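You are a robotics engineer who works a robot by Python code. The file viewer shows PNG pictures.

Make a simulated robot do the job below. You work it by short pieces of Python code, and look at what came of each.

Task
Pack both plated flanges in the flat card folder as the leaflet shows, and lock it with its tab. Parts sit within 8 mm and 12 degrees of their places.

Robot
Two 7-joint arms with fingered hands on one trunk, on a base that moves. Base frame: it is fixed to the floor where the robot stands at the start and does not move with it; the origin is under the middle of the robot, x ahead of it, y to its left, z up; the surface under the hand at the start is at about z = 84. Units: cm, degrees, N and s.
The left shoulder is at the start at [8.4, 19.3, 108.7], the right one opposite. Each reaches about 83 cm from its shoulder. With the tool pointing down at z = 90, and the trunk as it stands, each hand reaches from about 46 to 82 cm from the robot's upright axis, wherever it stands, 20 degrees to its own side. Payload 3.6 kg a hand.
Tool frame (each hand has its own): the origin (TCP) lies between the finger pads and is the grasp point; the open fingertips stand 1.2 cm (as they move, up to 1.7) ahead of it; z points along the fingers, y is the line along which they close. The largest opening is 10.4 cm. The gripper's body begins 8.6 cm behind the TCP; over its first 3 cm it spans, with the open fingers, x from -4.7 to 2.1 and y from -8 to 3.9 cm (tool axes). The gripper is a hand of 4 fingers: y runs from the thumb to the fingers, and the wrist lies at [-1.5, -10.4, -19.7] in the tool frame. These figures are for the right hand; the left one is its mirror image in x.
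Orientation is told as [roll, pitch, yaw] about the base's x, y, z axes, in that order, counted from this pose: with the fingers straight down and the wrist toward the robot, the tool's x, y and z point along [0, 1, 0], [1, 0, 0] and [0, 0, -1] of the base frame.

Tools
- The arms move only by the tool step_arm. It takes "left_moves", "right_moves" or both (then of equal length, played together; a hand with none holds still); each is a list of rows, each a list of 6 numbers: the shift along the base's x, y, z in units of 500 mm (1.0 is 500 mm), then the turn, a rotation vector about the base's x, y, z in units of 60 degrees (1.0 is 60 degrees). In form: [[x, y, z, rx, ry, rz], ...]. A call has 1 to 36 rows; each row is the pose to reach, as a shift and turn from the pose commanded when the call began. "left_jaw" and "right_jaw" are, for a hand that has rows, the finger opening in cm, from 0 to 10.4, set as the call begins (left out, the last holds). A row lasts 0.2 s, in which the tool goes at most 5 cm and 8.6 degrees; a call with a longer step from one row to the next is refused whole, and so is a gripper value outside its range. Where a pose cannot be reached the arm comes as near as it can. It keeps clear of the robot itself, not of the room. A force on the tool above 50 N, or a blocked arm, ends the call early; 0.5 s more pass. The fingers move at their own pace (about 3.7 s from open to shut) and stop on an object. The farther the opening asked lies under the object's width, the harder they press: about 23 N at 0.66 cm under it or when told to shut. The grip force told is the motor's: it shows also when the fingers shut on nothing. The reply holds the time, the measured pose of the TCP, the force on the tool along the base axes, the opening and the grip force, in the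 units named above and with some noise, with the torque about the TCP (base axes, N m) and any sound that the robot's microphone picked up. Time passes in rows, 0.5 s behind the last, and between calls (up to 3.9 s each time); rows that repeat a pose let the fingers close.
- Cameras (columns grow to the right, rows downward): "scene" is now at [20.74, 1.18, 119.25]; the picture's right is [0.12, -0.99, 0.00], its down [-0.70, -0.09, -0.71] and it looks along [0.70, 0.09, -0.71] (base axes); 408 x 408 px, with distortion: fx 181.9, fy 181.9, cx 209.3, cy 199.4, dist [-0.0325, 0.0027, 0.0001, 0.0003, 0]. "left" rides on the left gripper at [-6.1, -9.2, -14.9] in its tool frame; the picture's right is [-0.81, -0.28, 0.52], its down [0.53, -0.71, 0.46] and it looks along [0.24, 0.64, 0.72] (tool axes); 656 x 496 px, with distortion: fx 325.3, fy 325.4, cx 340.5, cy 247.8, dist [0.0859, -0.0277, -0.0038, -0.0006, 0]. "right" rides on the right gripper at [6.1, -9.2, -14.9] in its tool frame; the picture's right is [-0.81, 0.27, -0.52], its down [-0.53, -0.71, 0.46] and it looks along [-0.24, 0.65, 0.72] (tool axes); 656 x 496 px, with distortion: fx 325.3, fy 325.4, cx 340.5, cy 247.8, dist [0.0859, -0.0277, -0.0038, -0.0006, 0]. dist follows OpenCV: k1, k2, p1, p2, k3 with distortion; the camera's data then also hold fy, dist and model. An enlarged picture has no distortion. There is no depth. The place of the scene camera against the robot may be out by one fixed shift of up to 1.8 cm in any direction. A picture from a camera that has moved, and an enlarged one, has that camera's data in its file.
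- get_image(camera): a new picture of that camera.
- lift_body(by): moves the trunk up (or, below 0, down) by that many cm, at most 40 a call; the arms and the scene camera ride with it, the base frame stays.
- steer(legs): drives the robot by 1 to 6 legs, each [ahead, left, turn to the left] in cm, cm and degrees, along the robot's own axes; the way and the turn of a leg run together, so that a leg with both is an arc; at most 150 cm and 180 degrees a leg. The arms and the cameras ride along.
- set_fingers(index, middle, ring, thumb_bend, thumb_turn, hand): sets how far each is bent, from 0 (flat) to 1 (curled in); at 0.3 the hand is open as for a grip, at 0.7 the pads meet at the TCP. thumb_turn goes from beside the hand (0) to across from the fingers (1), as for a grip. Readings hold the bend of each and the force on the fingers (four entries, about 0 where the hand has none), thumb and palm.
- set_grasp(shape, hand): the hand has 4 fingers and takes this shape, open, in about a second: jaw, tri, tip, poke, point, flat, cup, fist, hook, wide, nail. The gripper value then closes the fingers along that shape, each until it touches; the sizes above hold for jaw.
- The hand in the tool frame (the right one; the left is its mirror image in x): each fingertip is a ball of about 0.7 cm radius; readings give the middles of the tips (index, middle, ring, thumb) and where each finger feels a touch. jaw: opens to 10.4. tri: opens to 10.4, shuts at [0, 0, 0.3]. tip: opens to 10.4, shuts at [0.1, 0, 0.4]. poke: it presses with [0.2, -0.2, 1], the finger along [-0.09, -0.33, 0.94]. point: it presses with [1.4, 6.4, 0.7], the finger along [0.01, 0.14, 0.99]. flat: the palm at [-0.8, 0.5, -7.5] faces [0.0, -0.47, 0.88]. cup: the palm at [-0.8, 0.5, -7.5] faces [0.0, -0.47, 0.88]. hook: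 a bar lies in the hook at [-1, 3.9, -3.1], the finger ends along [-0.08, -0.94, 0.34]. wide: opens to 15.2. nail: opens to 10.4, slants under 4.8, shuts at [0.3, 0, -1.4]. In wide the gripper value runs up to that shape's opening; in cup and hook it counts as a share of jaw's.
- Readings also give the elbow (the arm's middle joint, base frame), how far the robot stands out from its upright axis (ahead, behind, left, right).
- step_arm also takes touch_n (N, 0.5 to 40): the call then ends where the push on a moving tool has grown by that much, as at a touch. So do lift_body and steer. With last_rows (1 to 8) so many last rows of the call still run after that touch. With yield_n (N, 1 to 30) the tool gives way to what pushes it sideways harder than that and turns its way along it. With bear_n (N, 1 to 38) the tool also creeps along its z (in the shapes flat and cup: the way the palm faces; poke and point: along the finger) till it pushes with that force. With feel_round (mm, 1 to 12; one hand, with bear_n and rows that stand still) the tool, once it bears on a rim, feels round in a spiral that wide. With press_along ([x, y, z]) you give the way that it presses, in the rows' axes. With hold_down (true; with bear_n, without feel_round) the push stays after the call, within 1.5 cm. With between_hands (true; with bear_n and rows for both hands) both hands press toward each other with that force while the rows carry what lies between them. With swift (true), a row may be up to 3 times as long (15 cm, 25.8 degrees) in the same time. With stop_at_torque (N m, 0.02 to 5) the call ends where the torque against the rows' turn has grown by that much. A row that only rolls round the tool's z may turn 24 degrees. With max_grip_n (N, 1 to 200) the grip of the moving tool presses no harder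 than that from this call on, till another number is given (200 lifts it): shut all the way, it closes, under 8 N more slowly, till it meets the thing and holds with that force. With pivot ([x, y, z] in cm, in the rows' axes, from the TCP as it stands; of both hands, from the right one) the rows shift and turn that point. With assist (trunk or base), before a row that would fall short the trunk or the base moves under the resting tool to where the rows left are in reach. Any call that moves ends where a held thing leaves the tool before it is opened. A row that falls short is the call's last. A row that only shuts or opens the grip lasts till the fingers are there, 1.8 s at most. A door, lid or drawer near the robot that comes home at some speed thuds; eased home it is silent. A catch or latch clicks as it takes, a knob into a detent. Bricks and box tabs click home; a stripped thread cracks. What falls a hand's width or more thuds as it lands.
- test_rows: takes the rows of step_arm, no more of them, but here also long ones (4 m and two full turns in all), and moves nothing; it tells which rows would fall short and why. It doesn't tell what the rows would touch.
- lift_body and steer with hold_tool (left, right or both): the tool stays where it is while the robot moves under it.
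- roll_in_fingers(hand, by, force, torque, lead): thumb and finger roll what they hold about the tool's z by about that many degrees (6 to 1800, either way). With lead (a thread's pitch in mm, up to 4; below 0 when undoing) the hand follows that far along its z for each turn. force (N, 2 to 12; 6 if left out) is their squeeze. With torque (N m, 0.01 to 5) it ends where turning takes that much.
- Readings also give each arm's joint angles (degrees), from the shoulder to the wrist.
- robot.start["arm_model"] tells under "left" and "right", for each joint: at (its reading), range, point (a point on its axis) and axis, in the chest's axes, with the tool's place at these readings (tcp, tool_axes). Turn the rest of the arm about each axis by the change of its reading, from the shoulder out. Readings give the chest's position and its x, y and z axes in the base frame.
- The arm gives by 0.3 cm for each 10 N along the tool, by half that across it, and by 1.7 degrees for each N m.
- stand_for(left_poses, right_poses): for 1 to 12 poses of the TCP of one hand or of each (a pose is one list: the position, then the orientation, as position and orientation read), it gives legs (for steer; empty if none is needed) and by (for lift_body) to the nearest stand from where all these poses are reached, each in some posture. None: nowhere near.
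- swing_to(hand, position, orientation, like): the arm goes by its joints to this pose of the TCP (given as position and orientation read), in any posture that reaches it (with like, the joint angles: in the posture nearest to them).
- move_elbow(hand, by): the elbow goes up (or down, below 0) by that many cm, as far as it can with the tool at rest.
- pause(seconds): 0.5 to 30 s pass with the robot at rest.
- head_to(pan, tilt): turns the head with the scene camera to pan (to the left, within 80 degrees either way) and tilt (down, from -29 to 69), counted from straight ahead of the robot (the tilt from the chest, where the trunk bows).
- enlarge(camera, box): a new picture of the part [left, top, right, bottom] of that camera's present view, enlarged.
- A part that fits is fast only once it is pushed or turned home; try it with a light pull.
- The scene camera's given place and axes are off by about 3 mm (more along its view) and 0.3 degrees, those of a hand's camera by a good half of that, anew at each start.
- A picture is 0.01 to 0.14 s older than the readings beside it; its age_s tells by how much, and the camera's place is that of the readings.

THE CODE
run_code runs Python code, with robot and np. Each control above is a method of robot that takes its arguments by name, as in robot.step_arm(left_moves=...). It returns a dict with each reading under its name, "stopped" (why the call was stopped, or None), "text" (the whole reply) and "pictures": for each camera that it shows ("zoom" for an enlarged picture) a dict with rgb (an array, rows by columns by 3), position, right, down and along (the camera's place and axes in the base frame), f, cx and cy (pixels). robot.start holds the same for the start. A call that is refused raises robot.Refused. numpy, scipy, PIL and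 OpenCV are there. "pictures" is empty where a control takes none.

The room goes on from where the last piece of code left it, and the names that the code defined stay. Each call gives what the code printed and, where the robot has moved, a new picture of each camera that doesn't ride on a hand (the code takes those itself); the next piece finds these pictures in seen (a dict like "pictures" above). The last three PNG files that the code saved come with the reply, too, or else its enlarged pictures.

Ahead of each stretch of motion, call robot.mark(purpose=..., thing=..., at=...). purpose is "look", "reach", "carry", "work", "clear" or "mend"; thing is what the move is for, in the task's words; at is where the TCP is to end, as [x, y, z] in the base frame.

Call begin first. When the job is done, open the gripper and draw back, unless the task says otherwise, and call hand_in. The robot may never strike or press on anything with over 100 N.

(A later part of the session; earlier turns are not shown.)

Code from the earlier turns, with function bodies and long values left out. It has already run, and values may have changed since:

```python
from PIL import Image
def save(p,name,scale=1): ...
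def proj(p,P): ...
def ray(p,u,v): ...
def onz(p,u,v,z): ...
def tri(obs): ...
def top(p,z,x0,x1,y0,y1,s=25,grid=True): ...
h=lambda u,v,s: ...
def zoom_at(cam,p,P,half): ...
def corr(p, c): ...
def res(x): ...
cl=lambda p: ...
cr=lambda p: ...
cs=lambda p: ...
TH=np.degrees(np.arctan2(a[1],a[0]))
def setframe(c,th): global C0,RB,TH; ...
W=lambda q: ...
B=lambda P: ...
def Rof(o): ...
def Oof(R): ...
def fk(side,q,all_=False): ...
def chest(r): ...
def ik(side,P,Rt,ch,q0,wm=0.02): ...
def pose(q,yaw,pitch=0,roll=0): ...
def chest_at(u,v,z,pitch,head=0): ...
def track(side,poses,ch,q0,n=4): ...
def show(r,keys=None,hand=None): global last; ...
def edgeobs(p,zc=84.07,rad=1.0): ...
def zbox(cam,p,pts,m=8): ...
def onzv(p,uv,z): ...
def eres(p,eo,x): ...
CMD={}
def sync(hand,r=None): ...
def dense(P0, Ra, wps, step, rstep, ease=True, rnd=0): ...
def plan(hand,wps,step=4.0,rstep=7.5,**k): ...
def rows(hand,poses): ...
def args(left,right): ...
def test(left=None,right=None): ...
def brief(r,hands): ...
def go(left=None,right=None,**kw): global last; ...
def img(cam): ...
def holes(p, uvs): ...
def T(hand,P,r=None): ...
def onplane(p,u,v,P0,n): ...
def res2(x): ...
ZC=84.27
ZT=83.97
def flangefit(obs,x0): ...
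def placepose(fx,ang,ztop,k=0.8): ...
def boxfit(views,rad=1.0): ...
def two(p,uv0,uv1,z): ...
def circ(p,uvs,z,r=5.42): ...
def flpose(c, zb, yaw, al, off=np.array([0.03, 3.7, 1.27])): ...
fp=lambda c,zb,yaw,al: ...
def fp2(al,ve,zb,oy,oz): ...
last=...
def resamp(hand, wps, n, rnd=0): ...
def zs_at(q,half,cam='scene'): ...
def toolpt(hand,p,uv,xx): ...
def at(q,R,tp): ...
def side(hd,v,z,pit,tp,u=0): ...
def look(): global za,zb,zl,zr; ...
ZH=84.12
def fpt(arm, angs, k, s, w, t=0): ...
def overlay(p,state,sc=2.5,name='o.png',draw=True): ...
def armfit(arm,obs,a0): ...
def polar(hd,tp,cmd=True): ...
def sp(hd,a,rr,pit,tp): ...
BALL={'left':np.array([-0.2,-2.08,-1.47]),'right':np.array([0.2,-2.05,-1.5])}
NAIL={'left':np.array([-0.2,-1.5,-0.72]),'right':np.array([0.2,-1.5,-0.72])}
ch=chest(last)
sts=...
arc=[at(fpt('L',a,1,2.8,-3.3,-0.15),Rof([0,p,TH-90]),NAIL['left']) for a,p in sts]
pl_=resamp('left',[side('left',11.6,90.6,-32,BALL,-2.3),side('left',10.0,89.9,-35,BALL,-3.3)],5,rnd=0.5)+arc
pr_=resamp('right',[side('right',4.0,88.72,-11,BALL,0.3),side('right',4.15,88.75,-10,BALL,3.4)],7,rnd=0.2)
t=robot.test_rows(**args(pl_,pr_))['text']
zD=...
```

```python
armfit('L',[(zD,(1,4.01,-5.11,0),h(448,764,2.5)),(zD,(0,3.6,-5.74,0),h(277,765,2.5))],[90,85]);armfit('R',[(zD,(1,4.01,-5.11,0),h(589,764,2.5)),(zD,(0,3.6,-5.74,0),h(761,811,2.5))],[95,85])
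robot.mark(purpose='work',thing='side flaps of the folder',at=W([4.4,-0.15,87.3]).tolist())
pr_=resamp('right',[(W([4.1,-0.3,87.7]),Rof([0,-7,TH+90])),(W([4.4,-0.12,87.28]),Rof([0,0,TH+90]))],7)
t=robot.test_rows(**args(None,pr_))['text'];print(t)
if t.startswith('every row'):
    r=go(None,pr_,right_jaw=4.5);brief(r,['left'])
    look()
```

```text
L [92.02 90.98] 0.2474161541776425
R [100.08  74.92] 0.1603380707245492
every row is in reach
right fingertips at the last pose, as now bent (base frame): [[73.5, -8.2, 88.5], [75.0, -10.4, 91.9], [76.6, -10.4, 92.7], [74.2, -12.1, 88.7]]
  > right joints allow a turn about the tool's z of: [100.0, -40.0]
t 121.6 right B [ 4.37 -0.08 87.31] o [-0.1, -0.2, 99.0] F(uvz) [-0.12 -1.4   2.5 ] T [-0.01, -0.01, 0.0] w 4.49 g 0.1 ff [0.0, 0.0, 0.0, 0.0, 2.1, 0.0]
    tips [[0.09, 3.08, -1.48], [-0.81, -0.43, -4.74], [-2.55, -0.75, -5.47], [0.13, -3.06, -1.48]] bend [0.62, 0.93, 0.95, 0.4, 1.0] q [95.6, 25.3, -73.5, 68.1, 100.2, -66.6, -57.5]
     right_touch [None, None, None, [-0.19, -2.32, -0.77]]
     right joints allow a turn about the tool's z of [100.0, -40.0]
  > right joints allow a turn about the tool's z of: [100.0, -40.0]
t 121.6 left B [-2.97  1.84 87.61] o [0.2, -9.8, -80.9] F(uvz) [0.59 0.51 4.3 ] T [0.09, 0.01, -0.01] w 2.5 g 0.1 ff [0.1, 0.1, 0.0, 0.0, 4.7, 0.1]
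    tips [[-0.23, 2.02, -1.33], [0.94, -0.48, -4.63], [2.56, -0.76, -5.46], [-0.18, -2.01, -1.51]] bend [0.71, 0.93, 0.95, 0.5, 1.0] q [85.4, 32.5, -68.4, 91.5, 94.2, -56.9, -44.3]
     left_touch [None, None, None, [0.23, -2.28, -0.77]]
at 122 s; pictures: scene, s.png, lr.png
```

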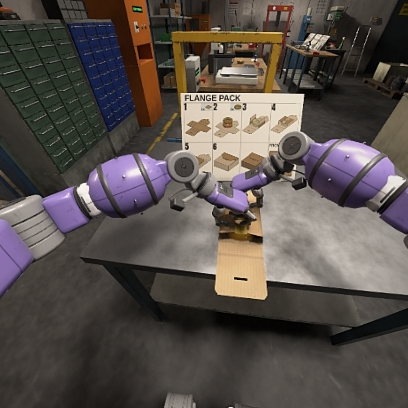

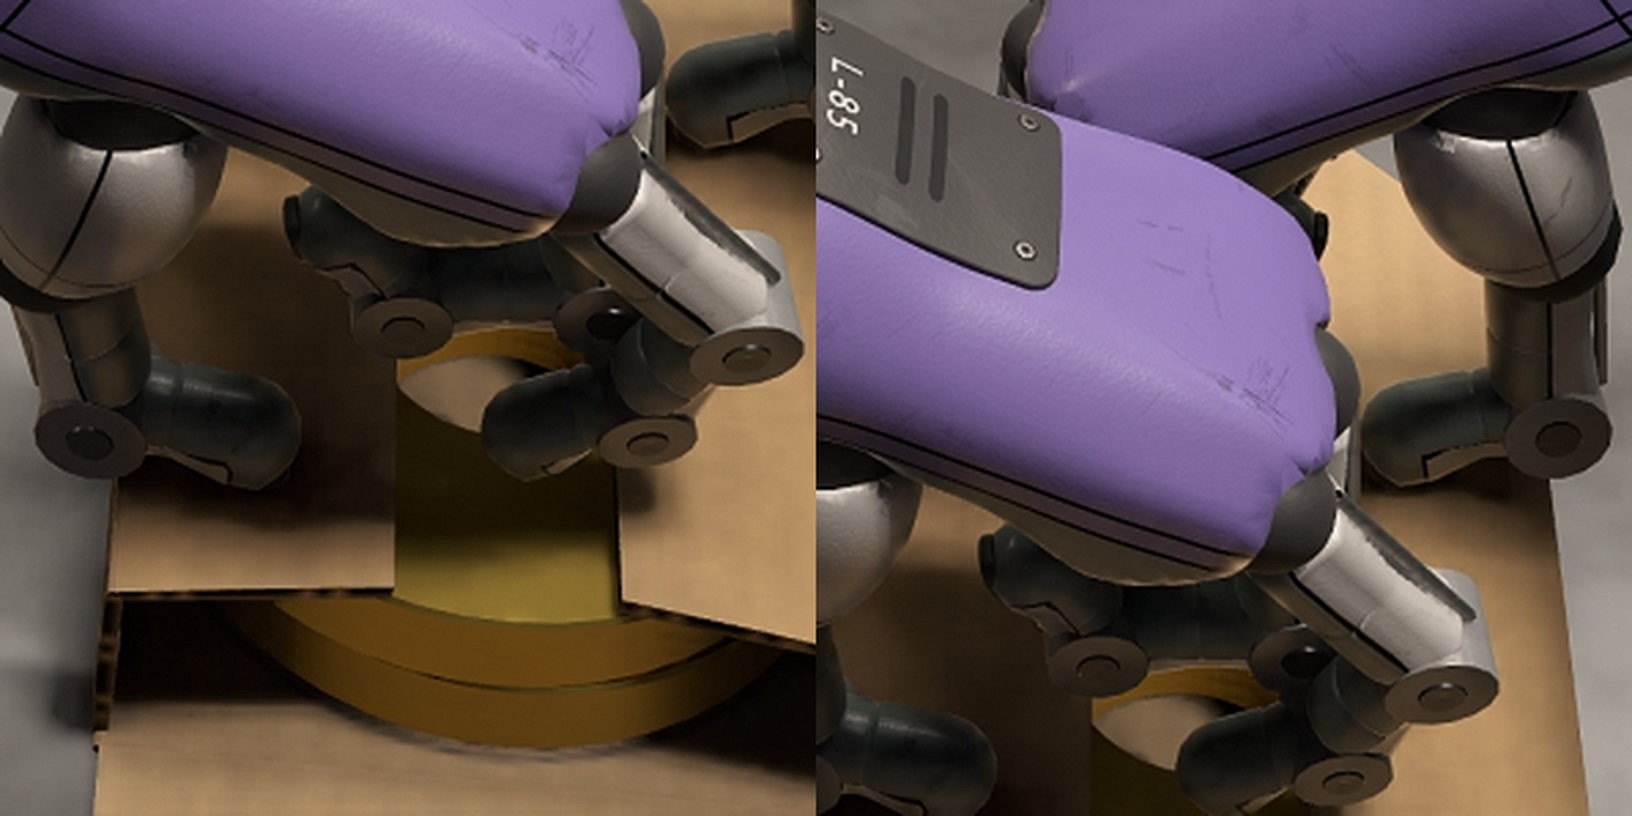

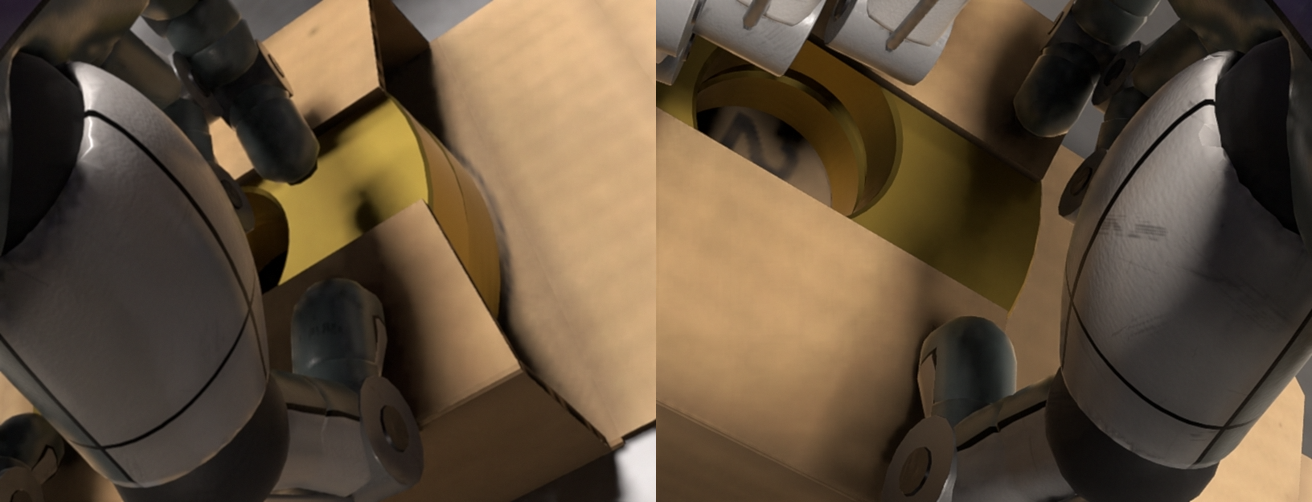

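```python
PT_L=np.array([-1.4,6.3,0.0])
RF=Rof([0,-36,TH-60])
robot.mark(purpose='reach',thing='slotted front panel of the folder',at=at([-18.3,4.8,81.5],RF,PT_L)[0].tolist())
P,R=CMD['left']
pl_=plan('left',[(P+RB@[-0.3,0.3,2.0],R),(P+RB@[-6,6,4],Rof([0,-18,TH-80])),at([-19.5,9.5,88.5],RF,PT_L)],step=3.0,rstep=6,rnd=0.7)
t=robot.test_rows(**args(pl_+[at([-18.3,4.8,81.5],RF,PT_L),at([-14,4.6,90],RF,PT_L),at([-2.5,4.3,89],RF,PT_L)],None))['text'];print(t)
print([B(p) for p,_ in pl_])
if t.startswith('every row'):
    r=go(pl_);
    r=robot.set_grasp(shape='point',hand='left');last=r;brief(r,['left','right'])
    zD=cs(robot.enlarge(camera='scene',box=[195,165,285,255])['pictures']['zoom']);save(zD,'c.png',2.5)
    z1_=cs(robot.enlarge(camera='scene',box=[100,210,250,360])['pictures']['zoom']);save(z1_,'s.png',2.5)
    pl=img('left');save(pl,'l.png',1.5)
```

```text
every row is in reach
left fingertips at the last pose, as now bent (base frame): [[64.9, -2.7, 87.3], [63.2, 1.1, 88.7], [64.0, 2.6, 89.1], [62.7, -0.1, 85.1]]
[array([-3.39,  1.89, 88.8 ]), array([-4.92,  3.43, 90.05]), array([-6.87,  5.38, 90.74]), array([-8.86,  7.25, 91.17]), array([-10.98,   8.73,  90.44]), array([-13.17,  10.04,  89.19]), array([-15.36,  11.34,  87.93]), array([-17.55,  12.65,  86.68]), array([-19.74,  13.96,  85.42]), array([-20.84,  14.61,  84.8 ])]
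  > left joints allow a turn about the tool's z of: [180.0, -50.0]
t 124.3 left B [-20.69  14.84  84.52] o [0.1, -36.1, -51.2] F(uvz) [ 0.26 -0.24  0.1 ] T [0.01, 0.03, -0.01] w 2.52 g 0.1 ff [0.0, 0.1, 0.1, 0.0, 0.0, 0.0]
    tips [[-0.23, 2.02, -1.33], [0.94, -0.48, -4.63], [2.56, -0.76, -5.46], [-0.18, -2.01, -1.51]] bend [0.71, 0.93, 0.95, 0.5, 1.0] q [-2.6, 66.8, -17.8, 131.0, 135.4, -11.8, -99.1]
     left joints allow a turn about the tool's z of [180.0, -50.0]
t 126.0 left B [-20.72  14.84  84.51] o [0.0, -36.0, -51.3] F(uvz) [-0.26  0.24  0.3 ] T [0.02, -0.04, 0.02] w 0.0 g 0.1 ff [0.1, 0.0, 0.1, 0.1, 0.0, 0.0]
    tips [[-1.34, 6.36, -0.07], [0.94, -0.79, -5.21], [2.51, -0.87, -5.86], [-1.91, 3.38, -2.77]] bend [0.28, 0.96, 0.98, 0.97, 0.59] q [-2.5, 67.0, -17.9, 131.0, 135.2, -11.6, -98.8]
t 126.0 right B [ 4.43 -0.08 87.46] o [-0.2, 0.0, 98.8] F(uvz) [-0.44  1.08  3.9 ] T [-0.04, -0.02, -0.03] w 4.48 g 0.0 ff [1.5, 0.0, 0.0, 0.1, 2.4, 0.1]
    tips [[0.12, 2.98, -1.28], [-0.81, -0.43, -4.74], [-2.55, -0.75, -5.47], [0.13, -3.06, -1.48]] bend [0.61, 0.93, 0.95, 0.4, 1.0] q [95.9, 25.3, -73.6, 68.3, 100.0, -66.7, -57.0]
     right_touch [[0.43, 2.61, -0.57], None, None, [-0.16, -2.52, -0.7]]
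at 126 s; pictures: scene, c.png, s.png, l.png
```

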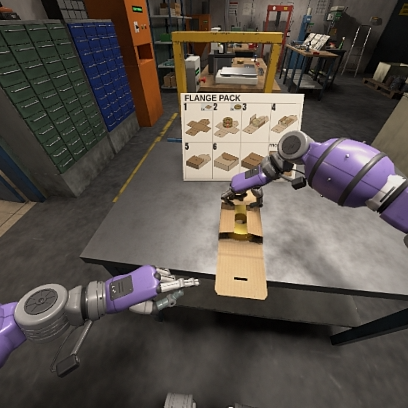

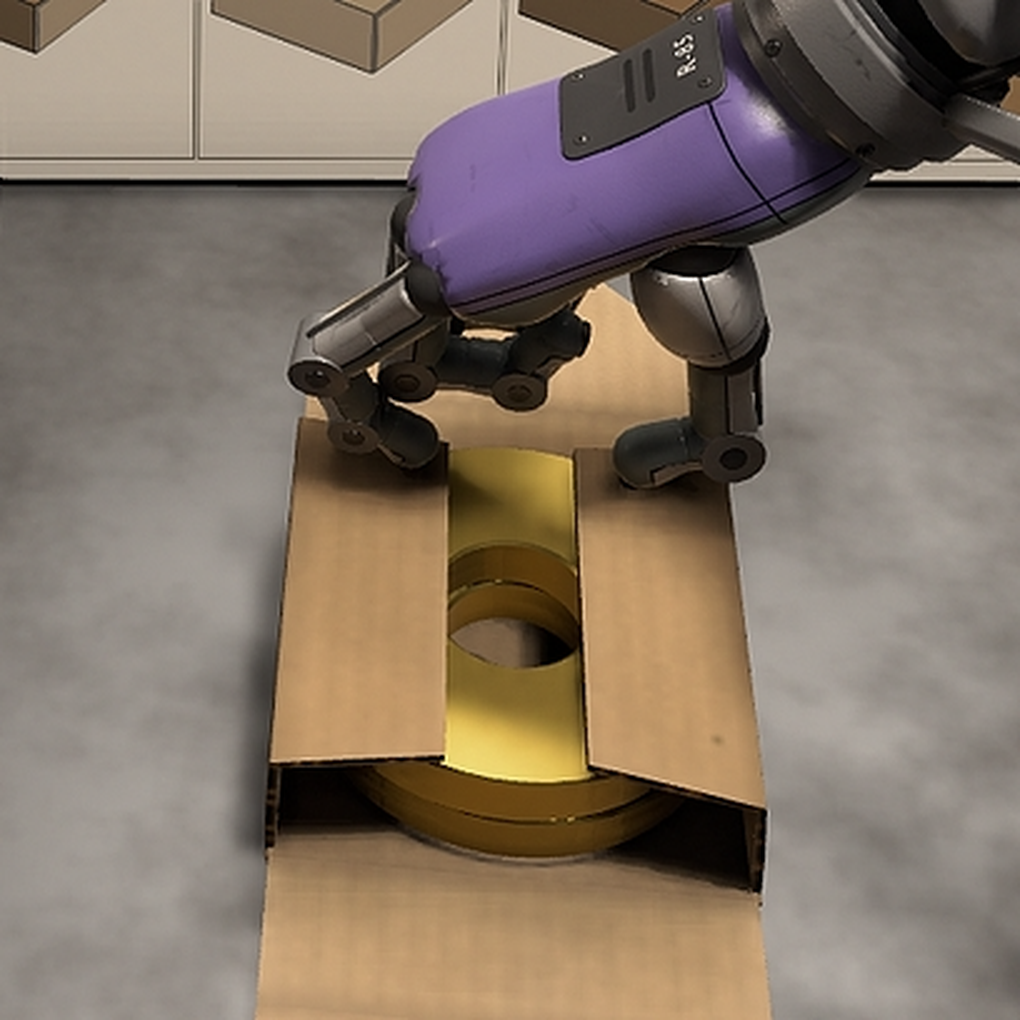

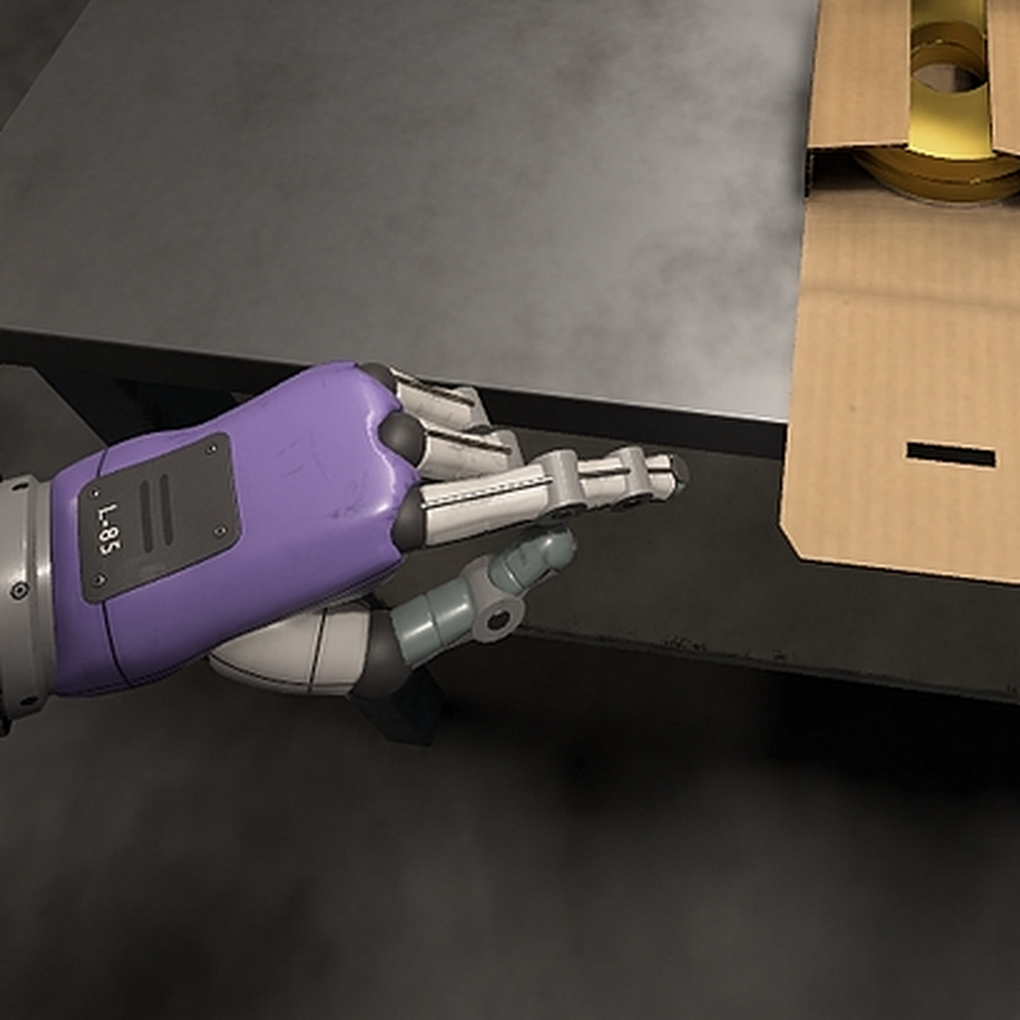

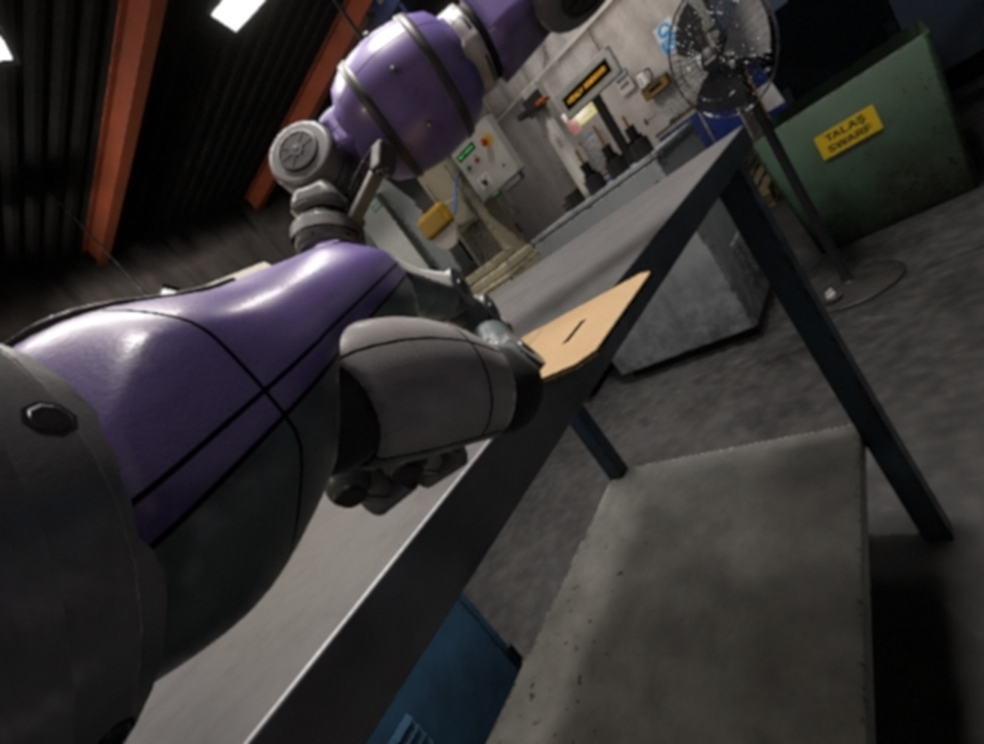

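```python
print(B(onz(z1_,*h(474,388,2.5),89.3)),B(onz(z1_,*h(330,362,2.5),92.3)),B(onz(z1_,*h(600,399,2.5),ZT)),B(onz(z1_,*h(780,525,2.5),ZC)))
PT_L=np.array([-1.34,6.36,-0.07])
ft=lambda q,R=RF:at(q,R,PT_L)
pol=lambda a,rr,v:[-6-rr*np.cos(np.radians(a)),v,ZH+rr*np.sin(np.radians(a))]
pa=plan('left',[ft([-19.9,7.7,84.6]),ft([-18.6,4.8,81.6])],step=1.8,rnd=0.7)
RF2=Rof([0,-30,TH-66])
Rm_=lambda t:Rof([0,-36+6*t,TH-60-6*t])
pb=dense(*pa[-1],[ft([-18.4,4.7,84.2]),ft(pol(12,12.1,4.6),Rm_(.1)),ft(pol(22,11.5,4.5),Rm_(.2)),ft(pol(33,10.7,4.4),Rm_(.35)),ft(pol(45,9.8,4.3),Rm_(.5)),ft(pol(57,8.9,4.3),Rm_(.65)),ft(pol(69,8.1,4.3),Rm_(.8)),ft(fpt('F',[80,20],1,3.6,4.3,-0.95),RF2),ft(fpt('F',[88,30],1,3.6,4.3,-0.95),RF2),ft(fpt('F',[90,43],1,3.5,4.3,-0.95),RF2)],1.4,5,rnd=0.5)
print(len(pa),len(pb))
t=robot.test_rows(**args(pa+pb,None))['text'];print(t)
if t.startswith('every row'):
    r=go(pa)
    print('ff',r['left_finger forces'])
    if not r['stopped'] and max(r['left_finger forces'])<3:
        robot.mark(purpose='work',thing='slotted front panel of the folder',at=ft([-2.6,4.3,89],RF2)[0].tolist())
        r=go(pb);brief(r,['right'])
    zD=cs(robot.enlarge(camera='scene',box=[190,165,290,265])['pictures']['zoom']);save(zD,'c.png',2.5)
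    pr=img('right');save(pr,'r.png',1.5);pl=img('left');save(pl,'l.png',1.5)
```

```text
[-17.5   16.41  89.3 ] [-18.43  20.27  92.3 ] [-15.18  13.07  83.97] [-19.01   5.94  84.27]
6 17
every row is in reach
left fingertips at the last pose, as now bent (base frame): [[64.8, -7.1, 91.1], [62.0, 1.6, 91.9], [63.0, 2.9, 92.5], [62.2, -4.0, 92.0]]
  > left joints allow a turn about the tool's z of: [260.0, -140.0]
t 127.7 left B [-19.95  10.06  77.48] o [-0.1, -36.1, -51.1] F(uvz) [ 0.08 -0.11 -0.4 ] T [0.01, -0.04, -0.01] w 9.59 g 0.1 ff [0.0, 0.1, 0.0, 0.1, 0.1, 0.1]
    tips [[-1.39, 6.33, 0.03], [1.03, -0.72, -5.75], [2.46, -1.01, -6.34], [-1.84, 3.09, -2.69]] bend [0.29, 1.0, 1.0, 0.98, 0.87] q [13.7, 54.2, -38.5, 119.2, 123.4, -10.2, -96.6]
     left joints allow a turn about the tool's z of [260.0, -140.0]
ff [0.0, 0.1, 0.0, 0.1, 0.1, 0.1]
  > left joints allow a turn about the tool's z of: [180.0, -50.0]
t 131.5 left B [-5.46  9.93 87.92] o [-0.4, -30.2, -57.8] F(uvz) [-4.08  1.06  1.7 ] T [-0.06, -0.18, -0.31] w 0.01 g 0.0 ff [5.0, 0.0, 0.0, 0.0, 0.0, 0.1]
    tips [[-1.56, 6.19, -0.1], [1.03, -0.72, -5.75], [2.46, -1.01, -6.34], [-1.84, 3.09, -2.69]] bend [0.29, 1.0, 1.0, 0.98, 0.87] q [91.8, 60.6, -94.7, 111.3, 138.3, -10.5, -74.2]
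     left_touch [[-1.37, 6.74, 0.53], None, None, None]
     left joints allow a turn about the tool's z of [180.0, -50.0]
  > left joints allow a turn about the tool's z of: [180.0, -50.0]
t 131.5 right B [ 4.42 -0.08 87.5 ] o [-0.4, 0.0, 98.9] F(uvz) [ 1.25 -0.4   4.5 ] T [-0.02, 0.01, 0.03] w 4.49 g 0.0 ff [1.8, 0.0, 0.1, 0.0, 2.2, 0.1]
    tips [[0.11, 3.02, -1.36], [-0.81, -0.43, -4.74], [-2.55, -0.75, -5.47], [0.11, -2.98, -1.43]] bend [0.61, 0.93, 0.95, 0.4, 1.0] q [95.8, 25.2, -73.6, 68.2, 100.0, -66.7, -57.1]
     right_touch [[0.52, 2.75, -0.62], None, None, [-0.21, -2.49, -0.76]]
at 132 s; pictures: scene, c.png, r.png, l.png
```

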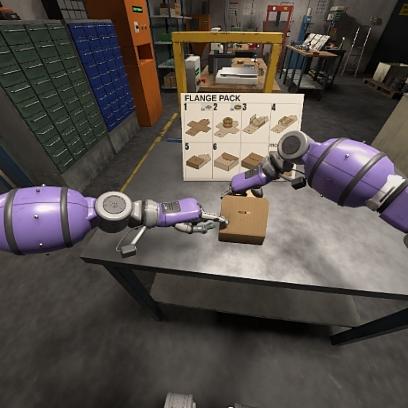

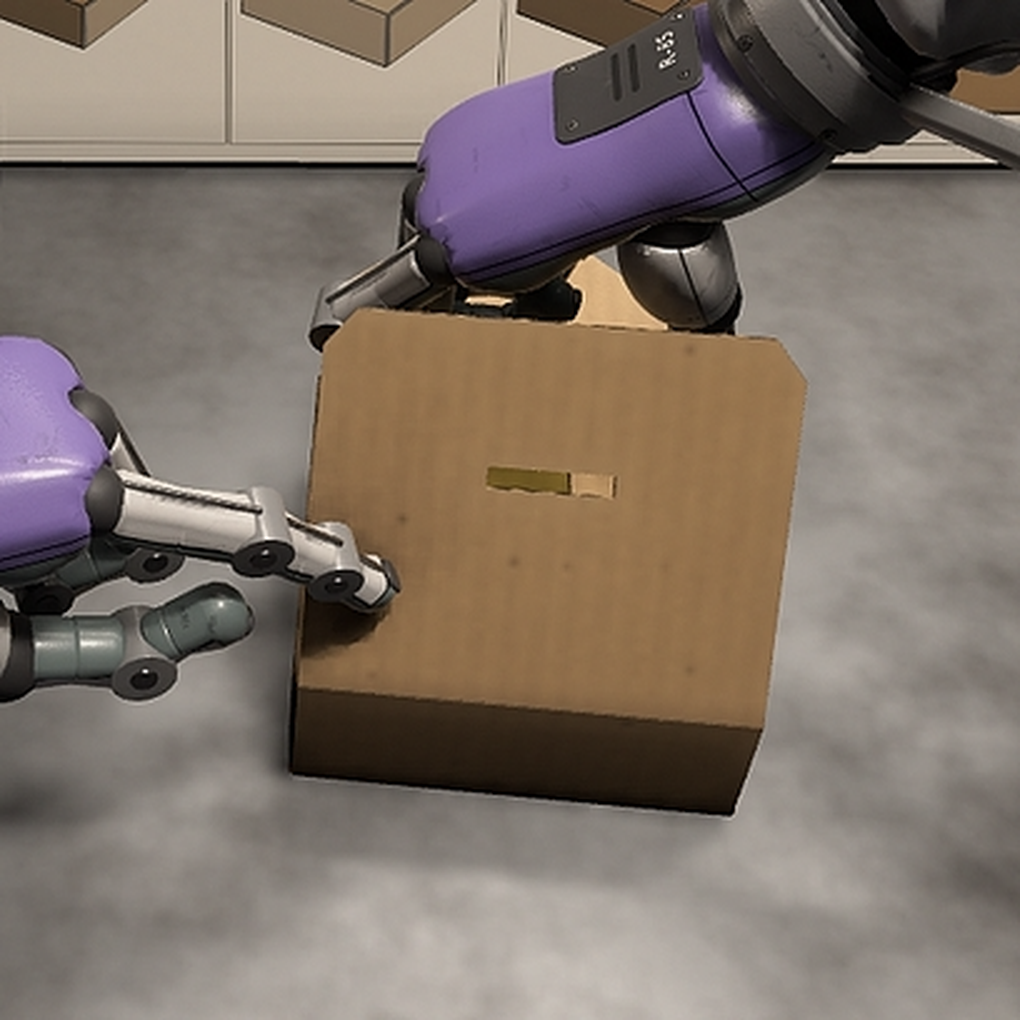

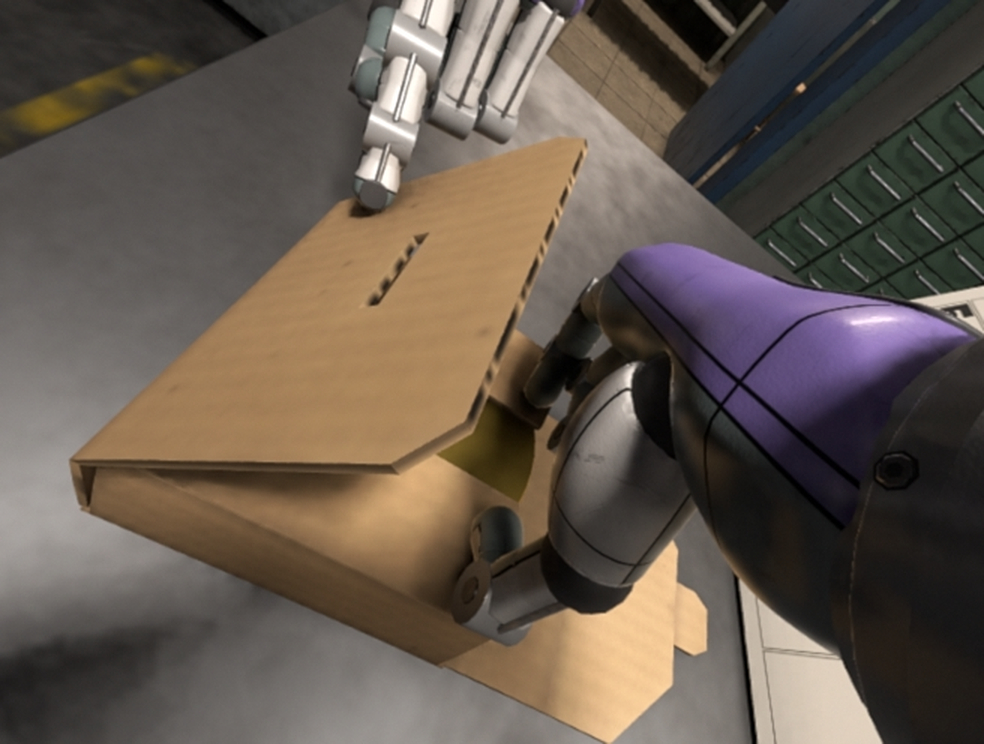

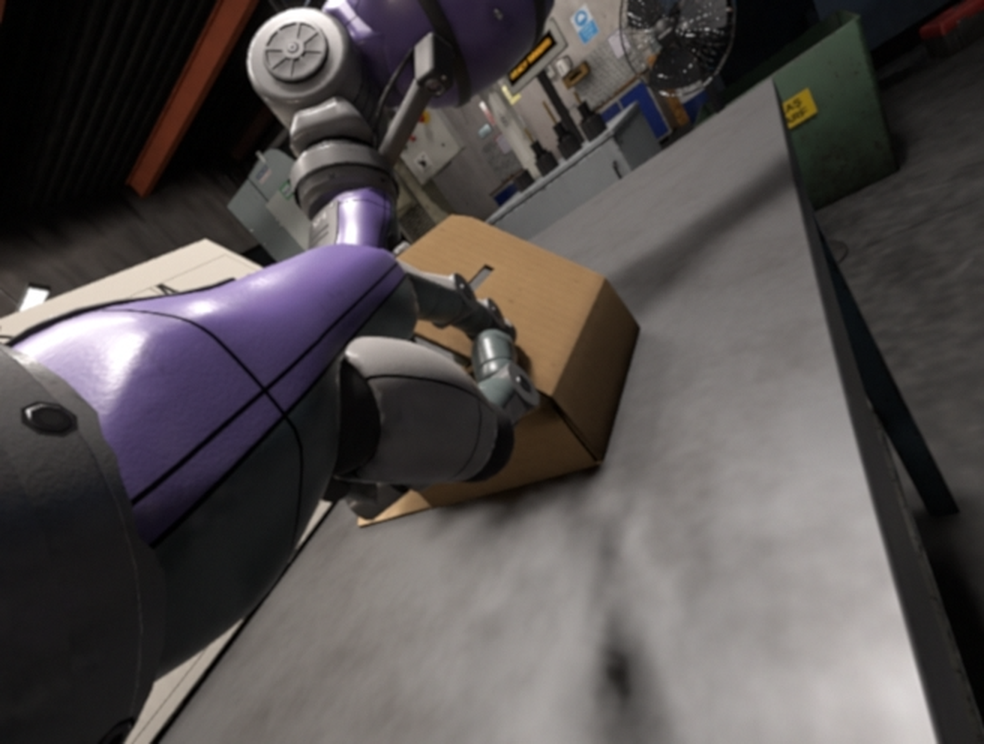

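```python
aF=armfit('F',[(zD,(1,10.03,5.17,-.15),h(357,308,2.5)),(zD,(1,10.03,-5.17,-.15),h(776,339,2.5)),(cr(pr),(1,10.03,5.17,-.15),h(585,138,1.5)),(cr(pr),(1,10.03,-5.17,-.15),h(467,421,1.5)),(cr(pr),(1,0,-5.98,-.15),h(75,459,1.5))],[90,43])
print(B(np.array(last['left_position'])+Rof(last['left_orientation'])@np.array(last['left_fingertips'][0])),fpt('F',aF,1,3.3,4.3,-0.95))
RT=Rof([-35,0,TH+90]);PIV=np.array([0.58,0.0,-0.75])
P,R=CMD['right']
pr_=[(P+RB@[0.1,0,0.4],R),(P+RB@[0.4,0,1.0],R),(P+RB@[1.2,0,1.7],R),(P+RB@[2.8,0,2.1],R),(P+RB@[4.8,0,2.1],Rof([-2,0,TH+90]))]
pr_+=dense(*pr_[-1],[at([14,0,88.5],Rof([-22,0,TH+90]),PIV),at([17.4,0,85.4],RT,PIV)],2.0,5.5,rnd=0.5)
pl_=[CMD['left']]+[ft(fpt('F',[90.5,b],1,s,4.3,-0.93),RF2) for b,s in [(45,3.45),(49,3.4),(56,3.35),(65,3.3),(74,3.25),(82,3.2),(88,3.2),(91,3.2)]]
t=robot.test_rows(**args(pl_,pr_+[at([17.4,0,84.1],RT,PIV)]))['text'];print(t)
if t.startswith('every row'):
    robot.mark(purpose='work',thing='slotted front panel of the folder',at=pl_[-1][0].tolist())
    r=go(pl_,pr_,right_jaw=3.9)
    zD=cs(robot.enlarge(camera='scene',box=[195,165,285,255])['pictures']['zoom']);save(zD,'c.png',2.5)
    pr=img('right');save(pr,'r.png',1.5);pl=img('left');save(pl,'l.png',1.5)
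```

```text
F [92.38 31.73] 4.35029312553371
[-4.81  4.45 91.13] [-4.77  4.3  91.34]
every row is in reach
left fingertips at the last pose, as now bent (base frame): [[66.3, -6.8, 88.6], [63.5, 2.0, 90.1], [64.4, 3.3, 90.4], [63.7, -3.5, 89.4]]
right fingertips at the last pose, as now bent (base frame): [[86.4, -5.0, 84.9], [85.9, -8.5, 88.1], [86.8, -8.7, 89.6], [87.3, -11.0, 84.9]]
STOPPED: stopped in row 4 (right hand): the held thing left the tool; the commanded pose is now the measured one
  > left joints allow a turn about the tool's z of: [180.0, -50.0]
  > right joints allow a turn about the tool's z of: [190.0, -30.0]
  > stopped in row 4 (right hand): the held thing left the tool; the commanded pose is now the measured one
t 133.6 left B [-5.07  9.88 87.78] o [0.3, -30.6, -58.6] F(uvz) [-5.06 -0.    1.4 ] T [-0.07, -0.17, -0.31] w 9.6 g 0.1 ff [4.8, 0.0, 0.1, 0.0, 0.0, 0.0]
    tips [[-1.32, 6.32, 0.01], [1.03, -0.72, -5.75], [2.46, -1.01, -6.34], [-1.84, 3.09, -2.69]] bend [0.29, 1.0, 1.0, 0.98, 0.87] q [89.8, 60.0, -92.3, 110.0, 138.5, -12.0, -75.6]
     left_touch [[-0.96, 6.51, 0.47], None, None, None]
     left joints allow a turn about the tool's z of [180.0, -50.0]
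t 133.6 right B [ 6.35 -0.06 89.1 ] o [-0.4, 0.1, 98.9] F(uvz) [-0.26  0.24 -0.1 ] T [0.0, 0.02, 0.01] w 3.86 g 0.0 ff [0.0, 0.1, 0.1, 0.0, 0.0, 0.0]
    tips [[0.04, 2.6, -1.39], [-0.81, -0.43, -4.74], [-2.55, -0.75, -5.47], [0.14, -2.71, -1.44]] bend [0.65, 0.93, 0.95, 0.44, 1.0] q [98.2, 22.1, -72.2, 61.3, 101.1, -69.9, -60.0]
     right joints allow a turn about the tool's z of [190.0, -30.0]
at 134 s; pictures: scene, c.png, r.png, l.png
```

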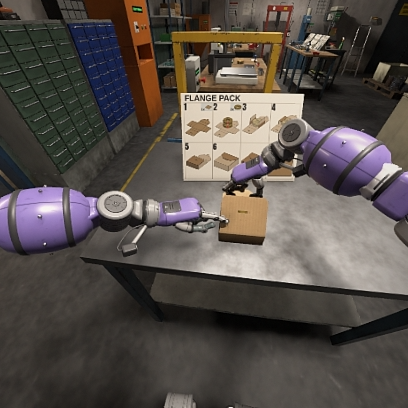

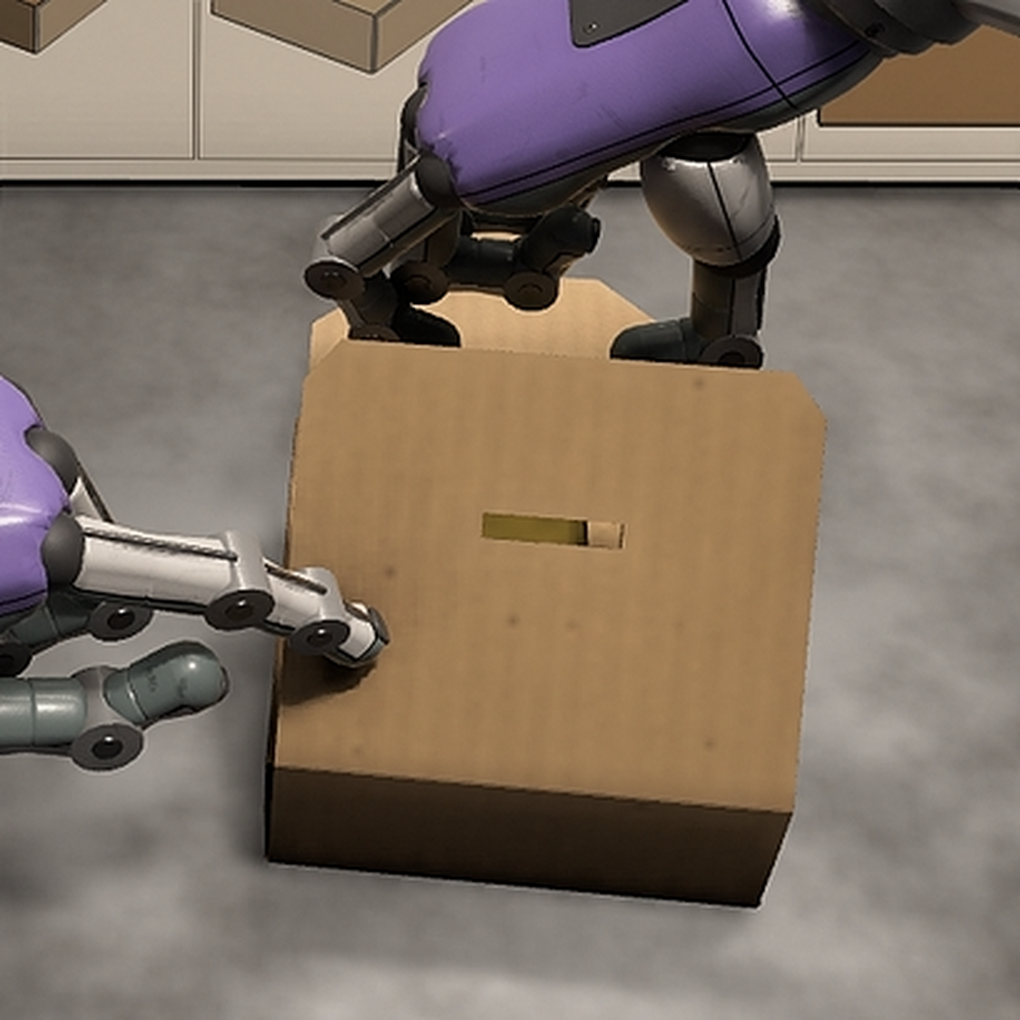

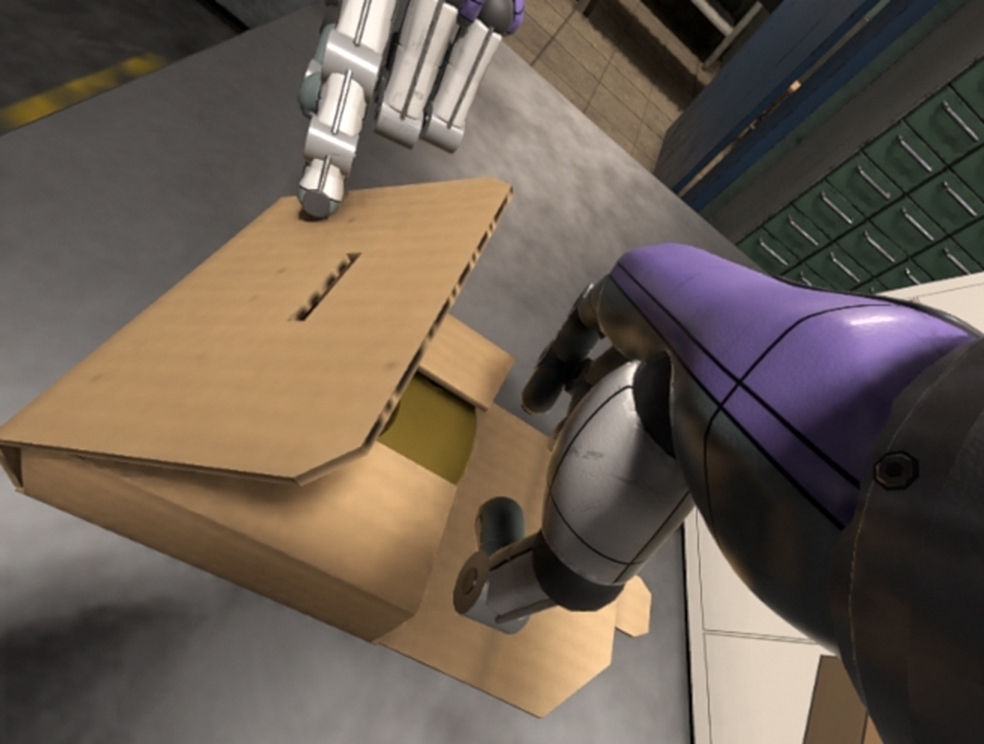

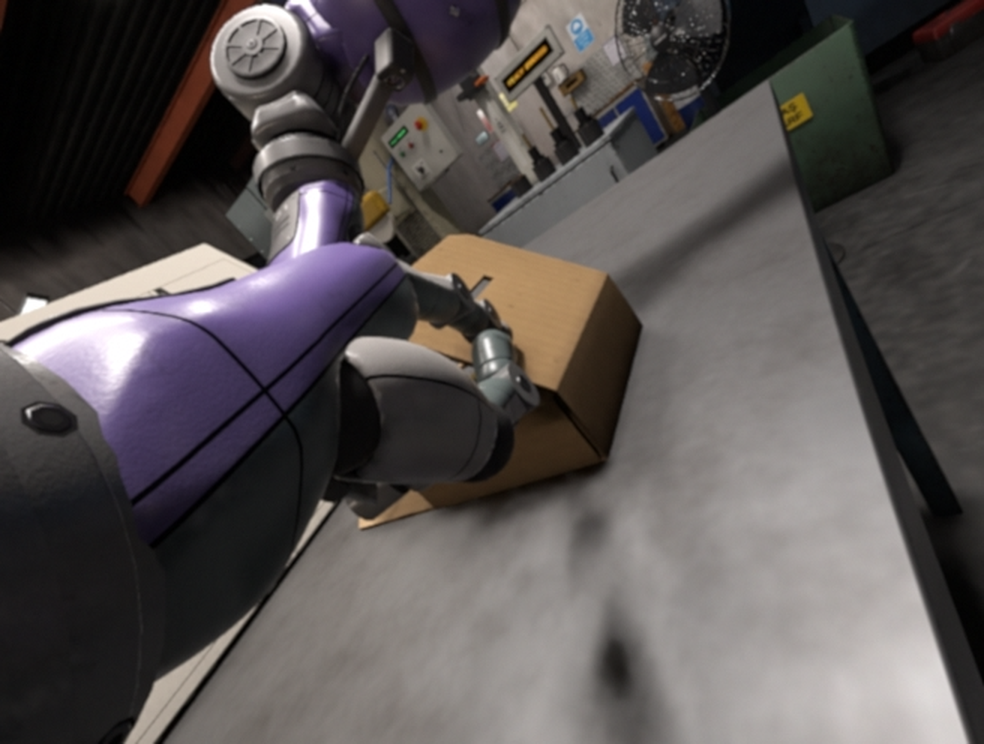

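```python
P,R=CMD['right']
pr_=plan('right',[(P+RB@[2.8,0,0.3],Rof([-2,0,TH+90])),at([14,0,88.5],Rof([-22,0,TH+90]),PIV),at([17.4,0,85.4],RT,PIV)],step=2.0,rstep=5.5,rnd=0.5)
pl_=[ft(fpt('F',[91,b],1,s,4.3,-0.93),RF2) for b,s in [(48,3.3),(54,3.25),(62,3.2),(71,3.12),(80,3.05),(87,3.0),(92,3.0),(94,3.0)]]
robot.mark(purpose='work',thing='slotted front panel of the folder',at=pl_[-1][0].tolist())
r=go(pl_,pr_)
zD=cs(robot.enlarge(camera='scene',box=[195,165,285,255])['pictures']['zoom']);save(zD,'c.png',2.5)
pr=img('right');save(pr,'r.png',1.5);pl=img('left');save(pl,'l.png',1.5)
```

```text
> left joints allow a turn about the tool's z of: [180.0, -50.0]
  > right joints allow a turn about the tool's z of: [20.0, -30.0]
t 135.9 left B [-3.66  9.79 85.8 ] o [-0.3, -30.1, -56.5] F(uvz) [-2.46 -0.21  4.3 ] T [-0.23, -0.18, -0.17] w 9.6 g 0.0 ff [4.5, 0.0, 0.1, 0.0, 0.1, 0.0]
    tips [[-1.38, 6.4, -0.04], [1.03, -0.72, -5.75], [2.46, -1.01, -6.34], [-1.84, 3.09, -2.69]] bend [0.28, 1.0, 1.0, 0.98, 0.87] q [85.6, 57.3, -89.5, 105.6, 138.2, -11.9, -76.5]
     left_touch [[-1.32, 6.09, 0.31], None, None, None]
     left joints allow a turn about the tool's z of [180.0, -50.0]
t 135.9 right B [18.22 -0.04 85.18] o [-34.6, 0.3, 99.0] F(uvz) [ 1.01 -0.67 -0.1 ] T [-0.01, 0.0, -0.01] w 3.86 g 0.0 ff [0.0, 0.1, 0.1, 0.0, 0.0, 0.0]
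    tips [[0.04, 2.6, -1.39], [-0.81, -0.43, -4.74], [-2.55, -0.75, -5.47], [0.14, -2.71, -1.44]] bend [0.65, 0.93, 0.95, 0.44, 1.0] q [91.3, 17.0, -68.0, 51.5, 88.7, -41.9, -84.9]
     right joints allow a turn about the tool's z of [20.0, -30.0]
at 136 s; pictures: scene, c.png, r.png, l.png
```

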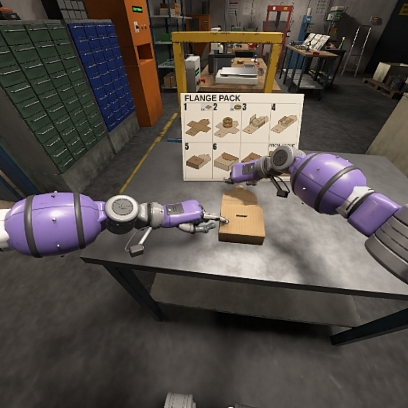

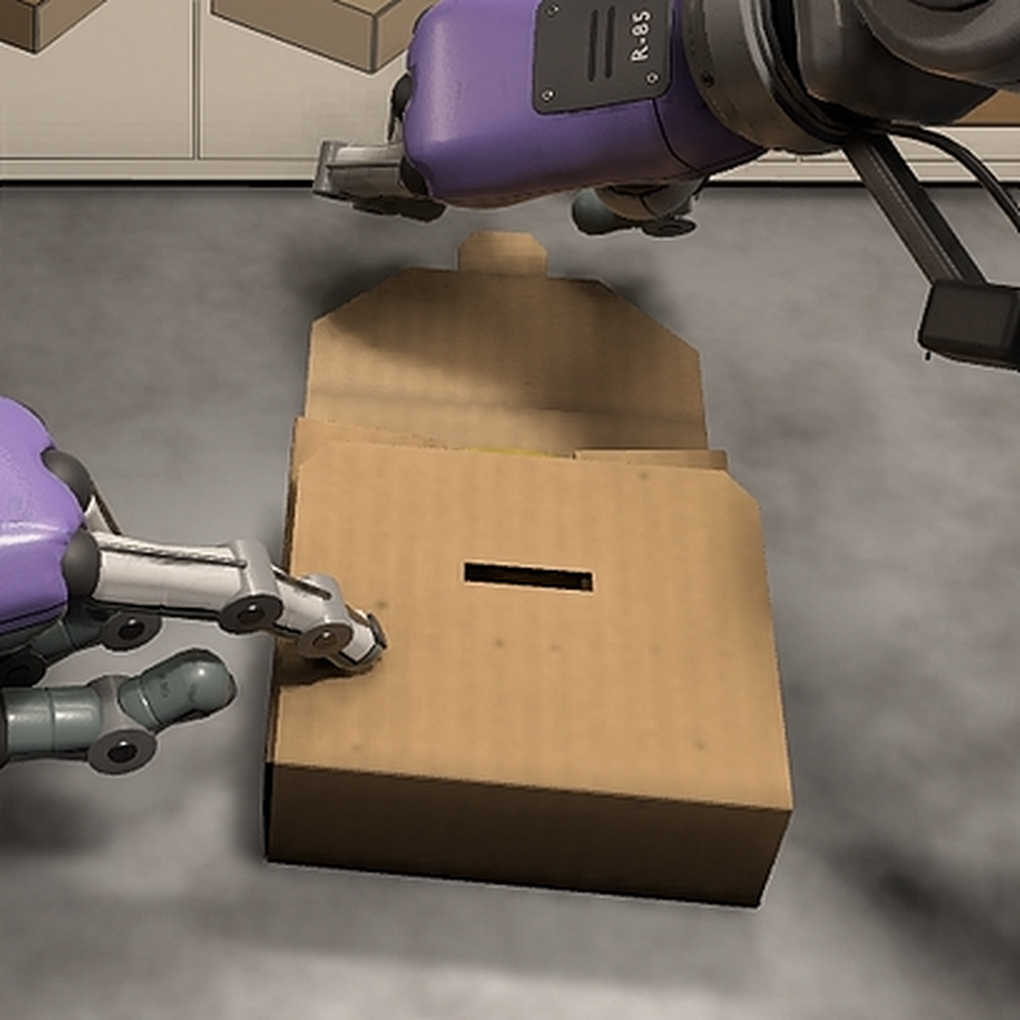

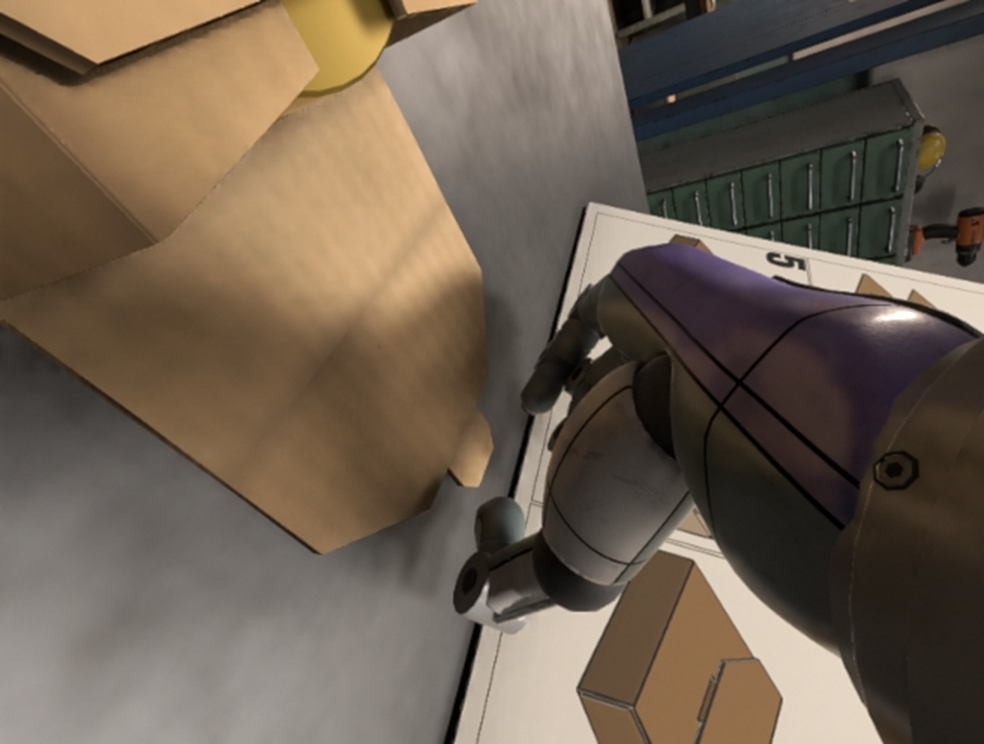

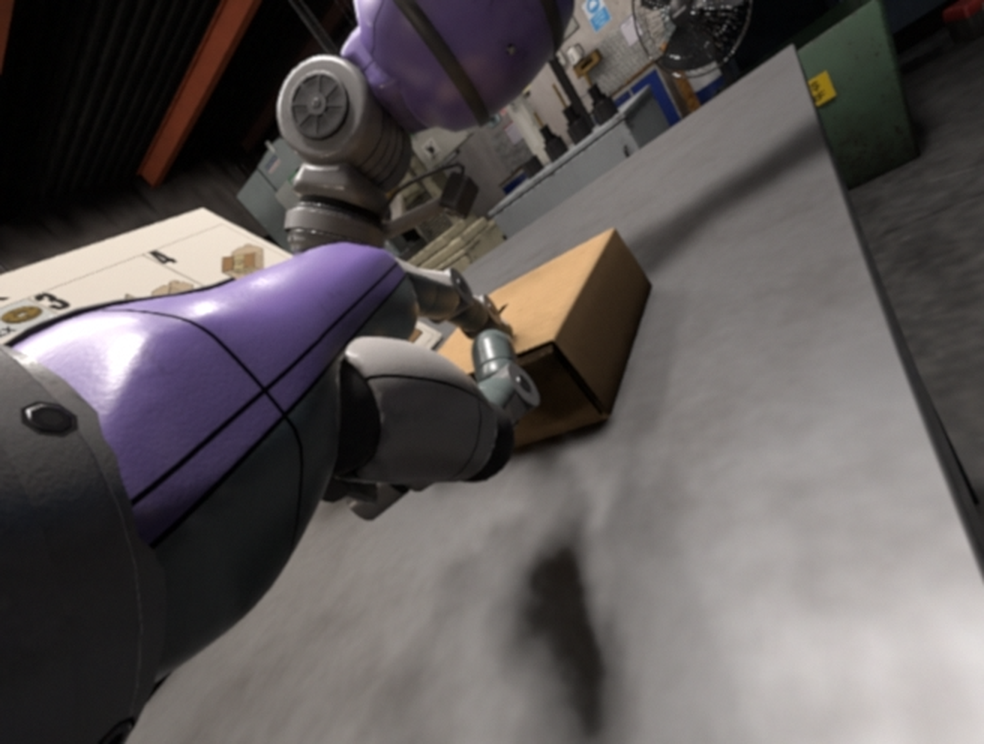

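```python
aF=armfit('F',[(zD,(1,10.03,-5.17,-.15),h(724,469,2.5)),(zD,(1,0,-5.98,-.15),h(791,809,2.5)),(zD,(1,6.23,1.6,-.15),h(464,562,2.5)),(zD,(1,5.67,-1.6,-.15),h(593,592,2.5)),(cr(pr),(1,10.03,-5.17,-.15),h(98,62,1.5))],[90,85])
zr=cr(zs_at([17,0,85.3],55,'right'));Image.fromarray(np.clip(zr['rgb'].astype(float)**0.7*6,0,255).astype(np.uint8)).resize((984,753),Image.LANCZOS).save('r.png')
z1_=cs(zs_at([17,0,85.3],16));Image.fromarray(np.clip(z1_['rgb'].astype(float)**0.7*5.5,0,255).astype(np.uint8)).resize((816,816),Image.LANCZOS).save('s.png')
```

```text
F [90.15 86.42] 1.1234116915125014
at 136 s; pictures: r.png, s.png
```

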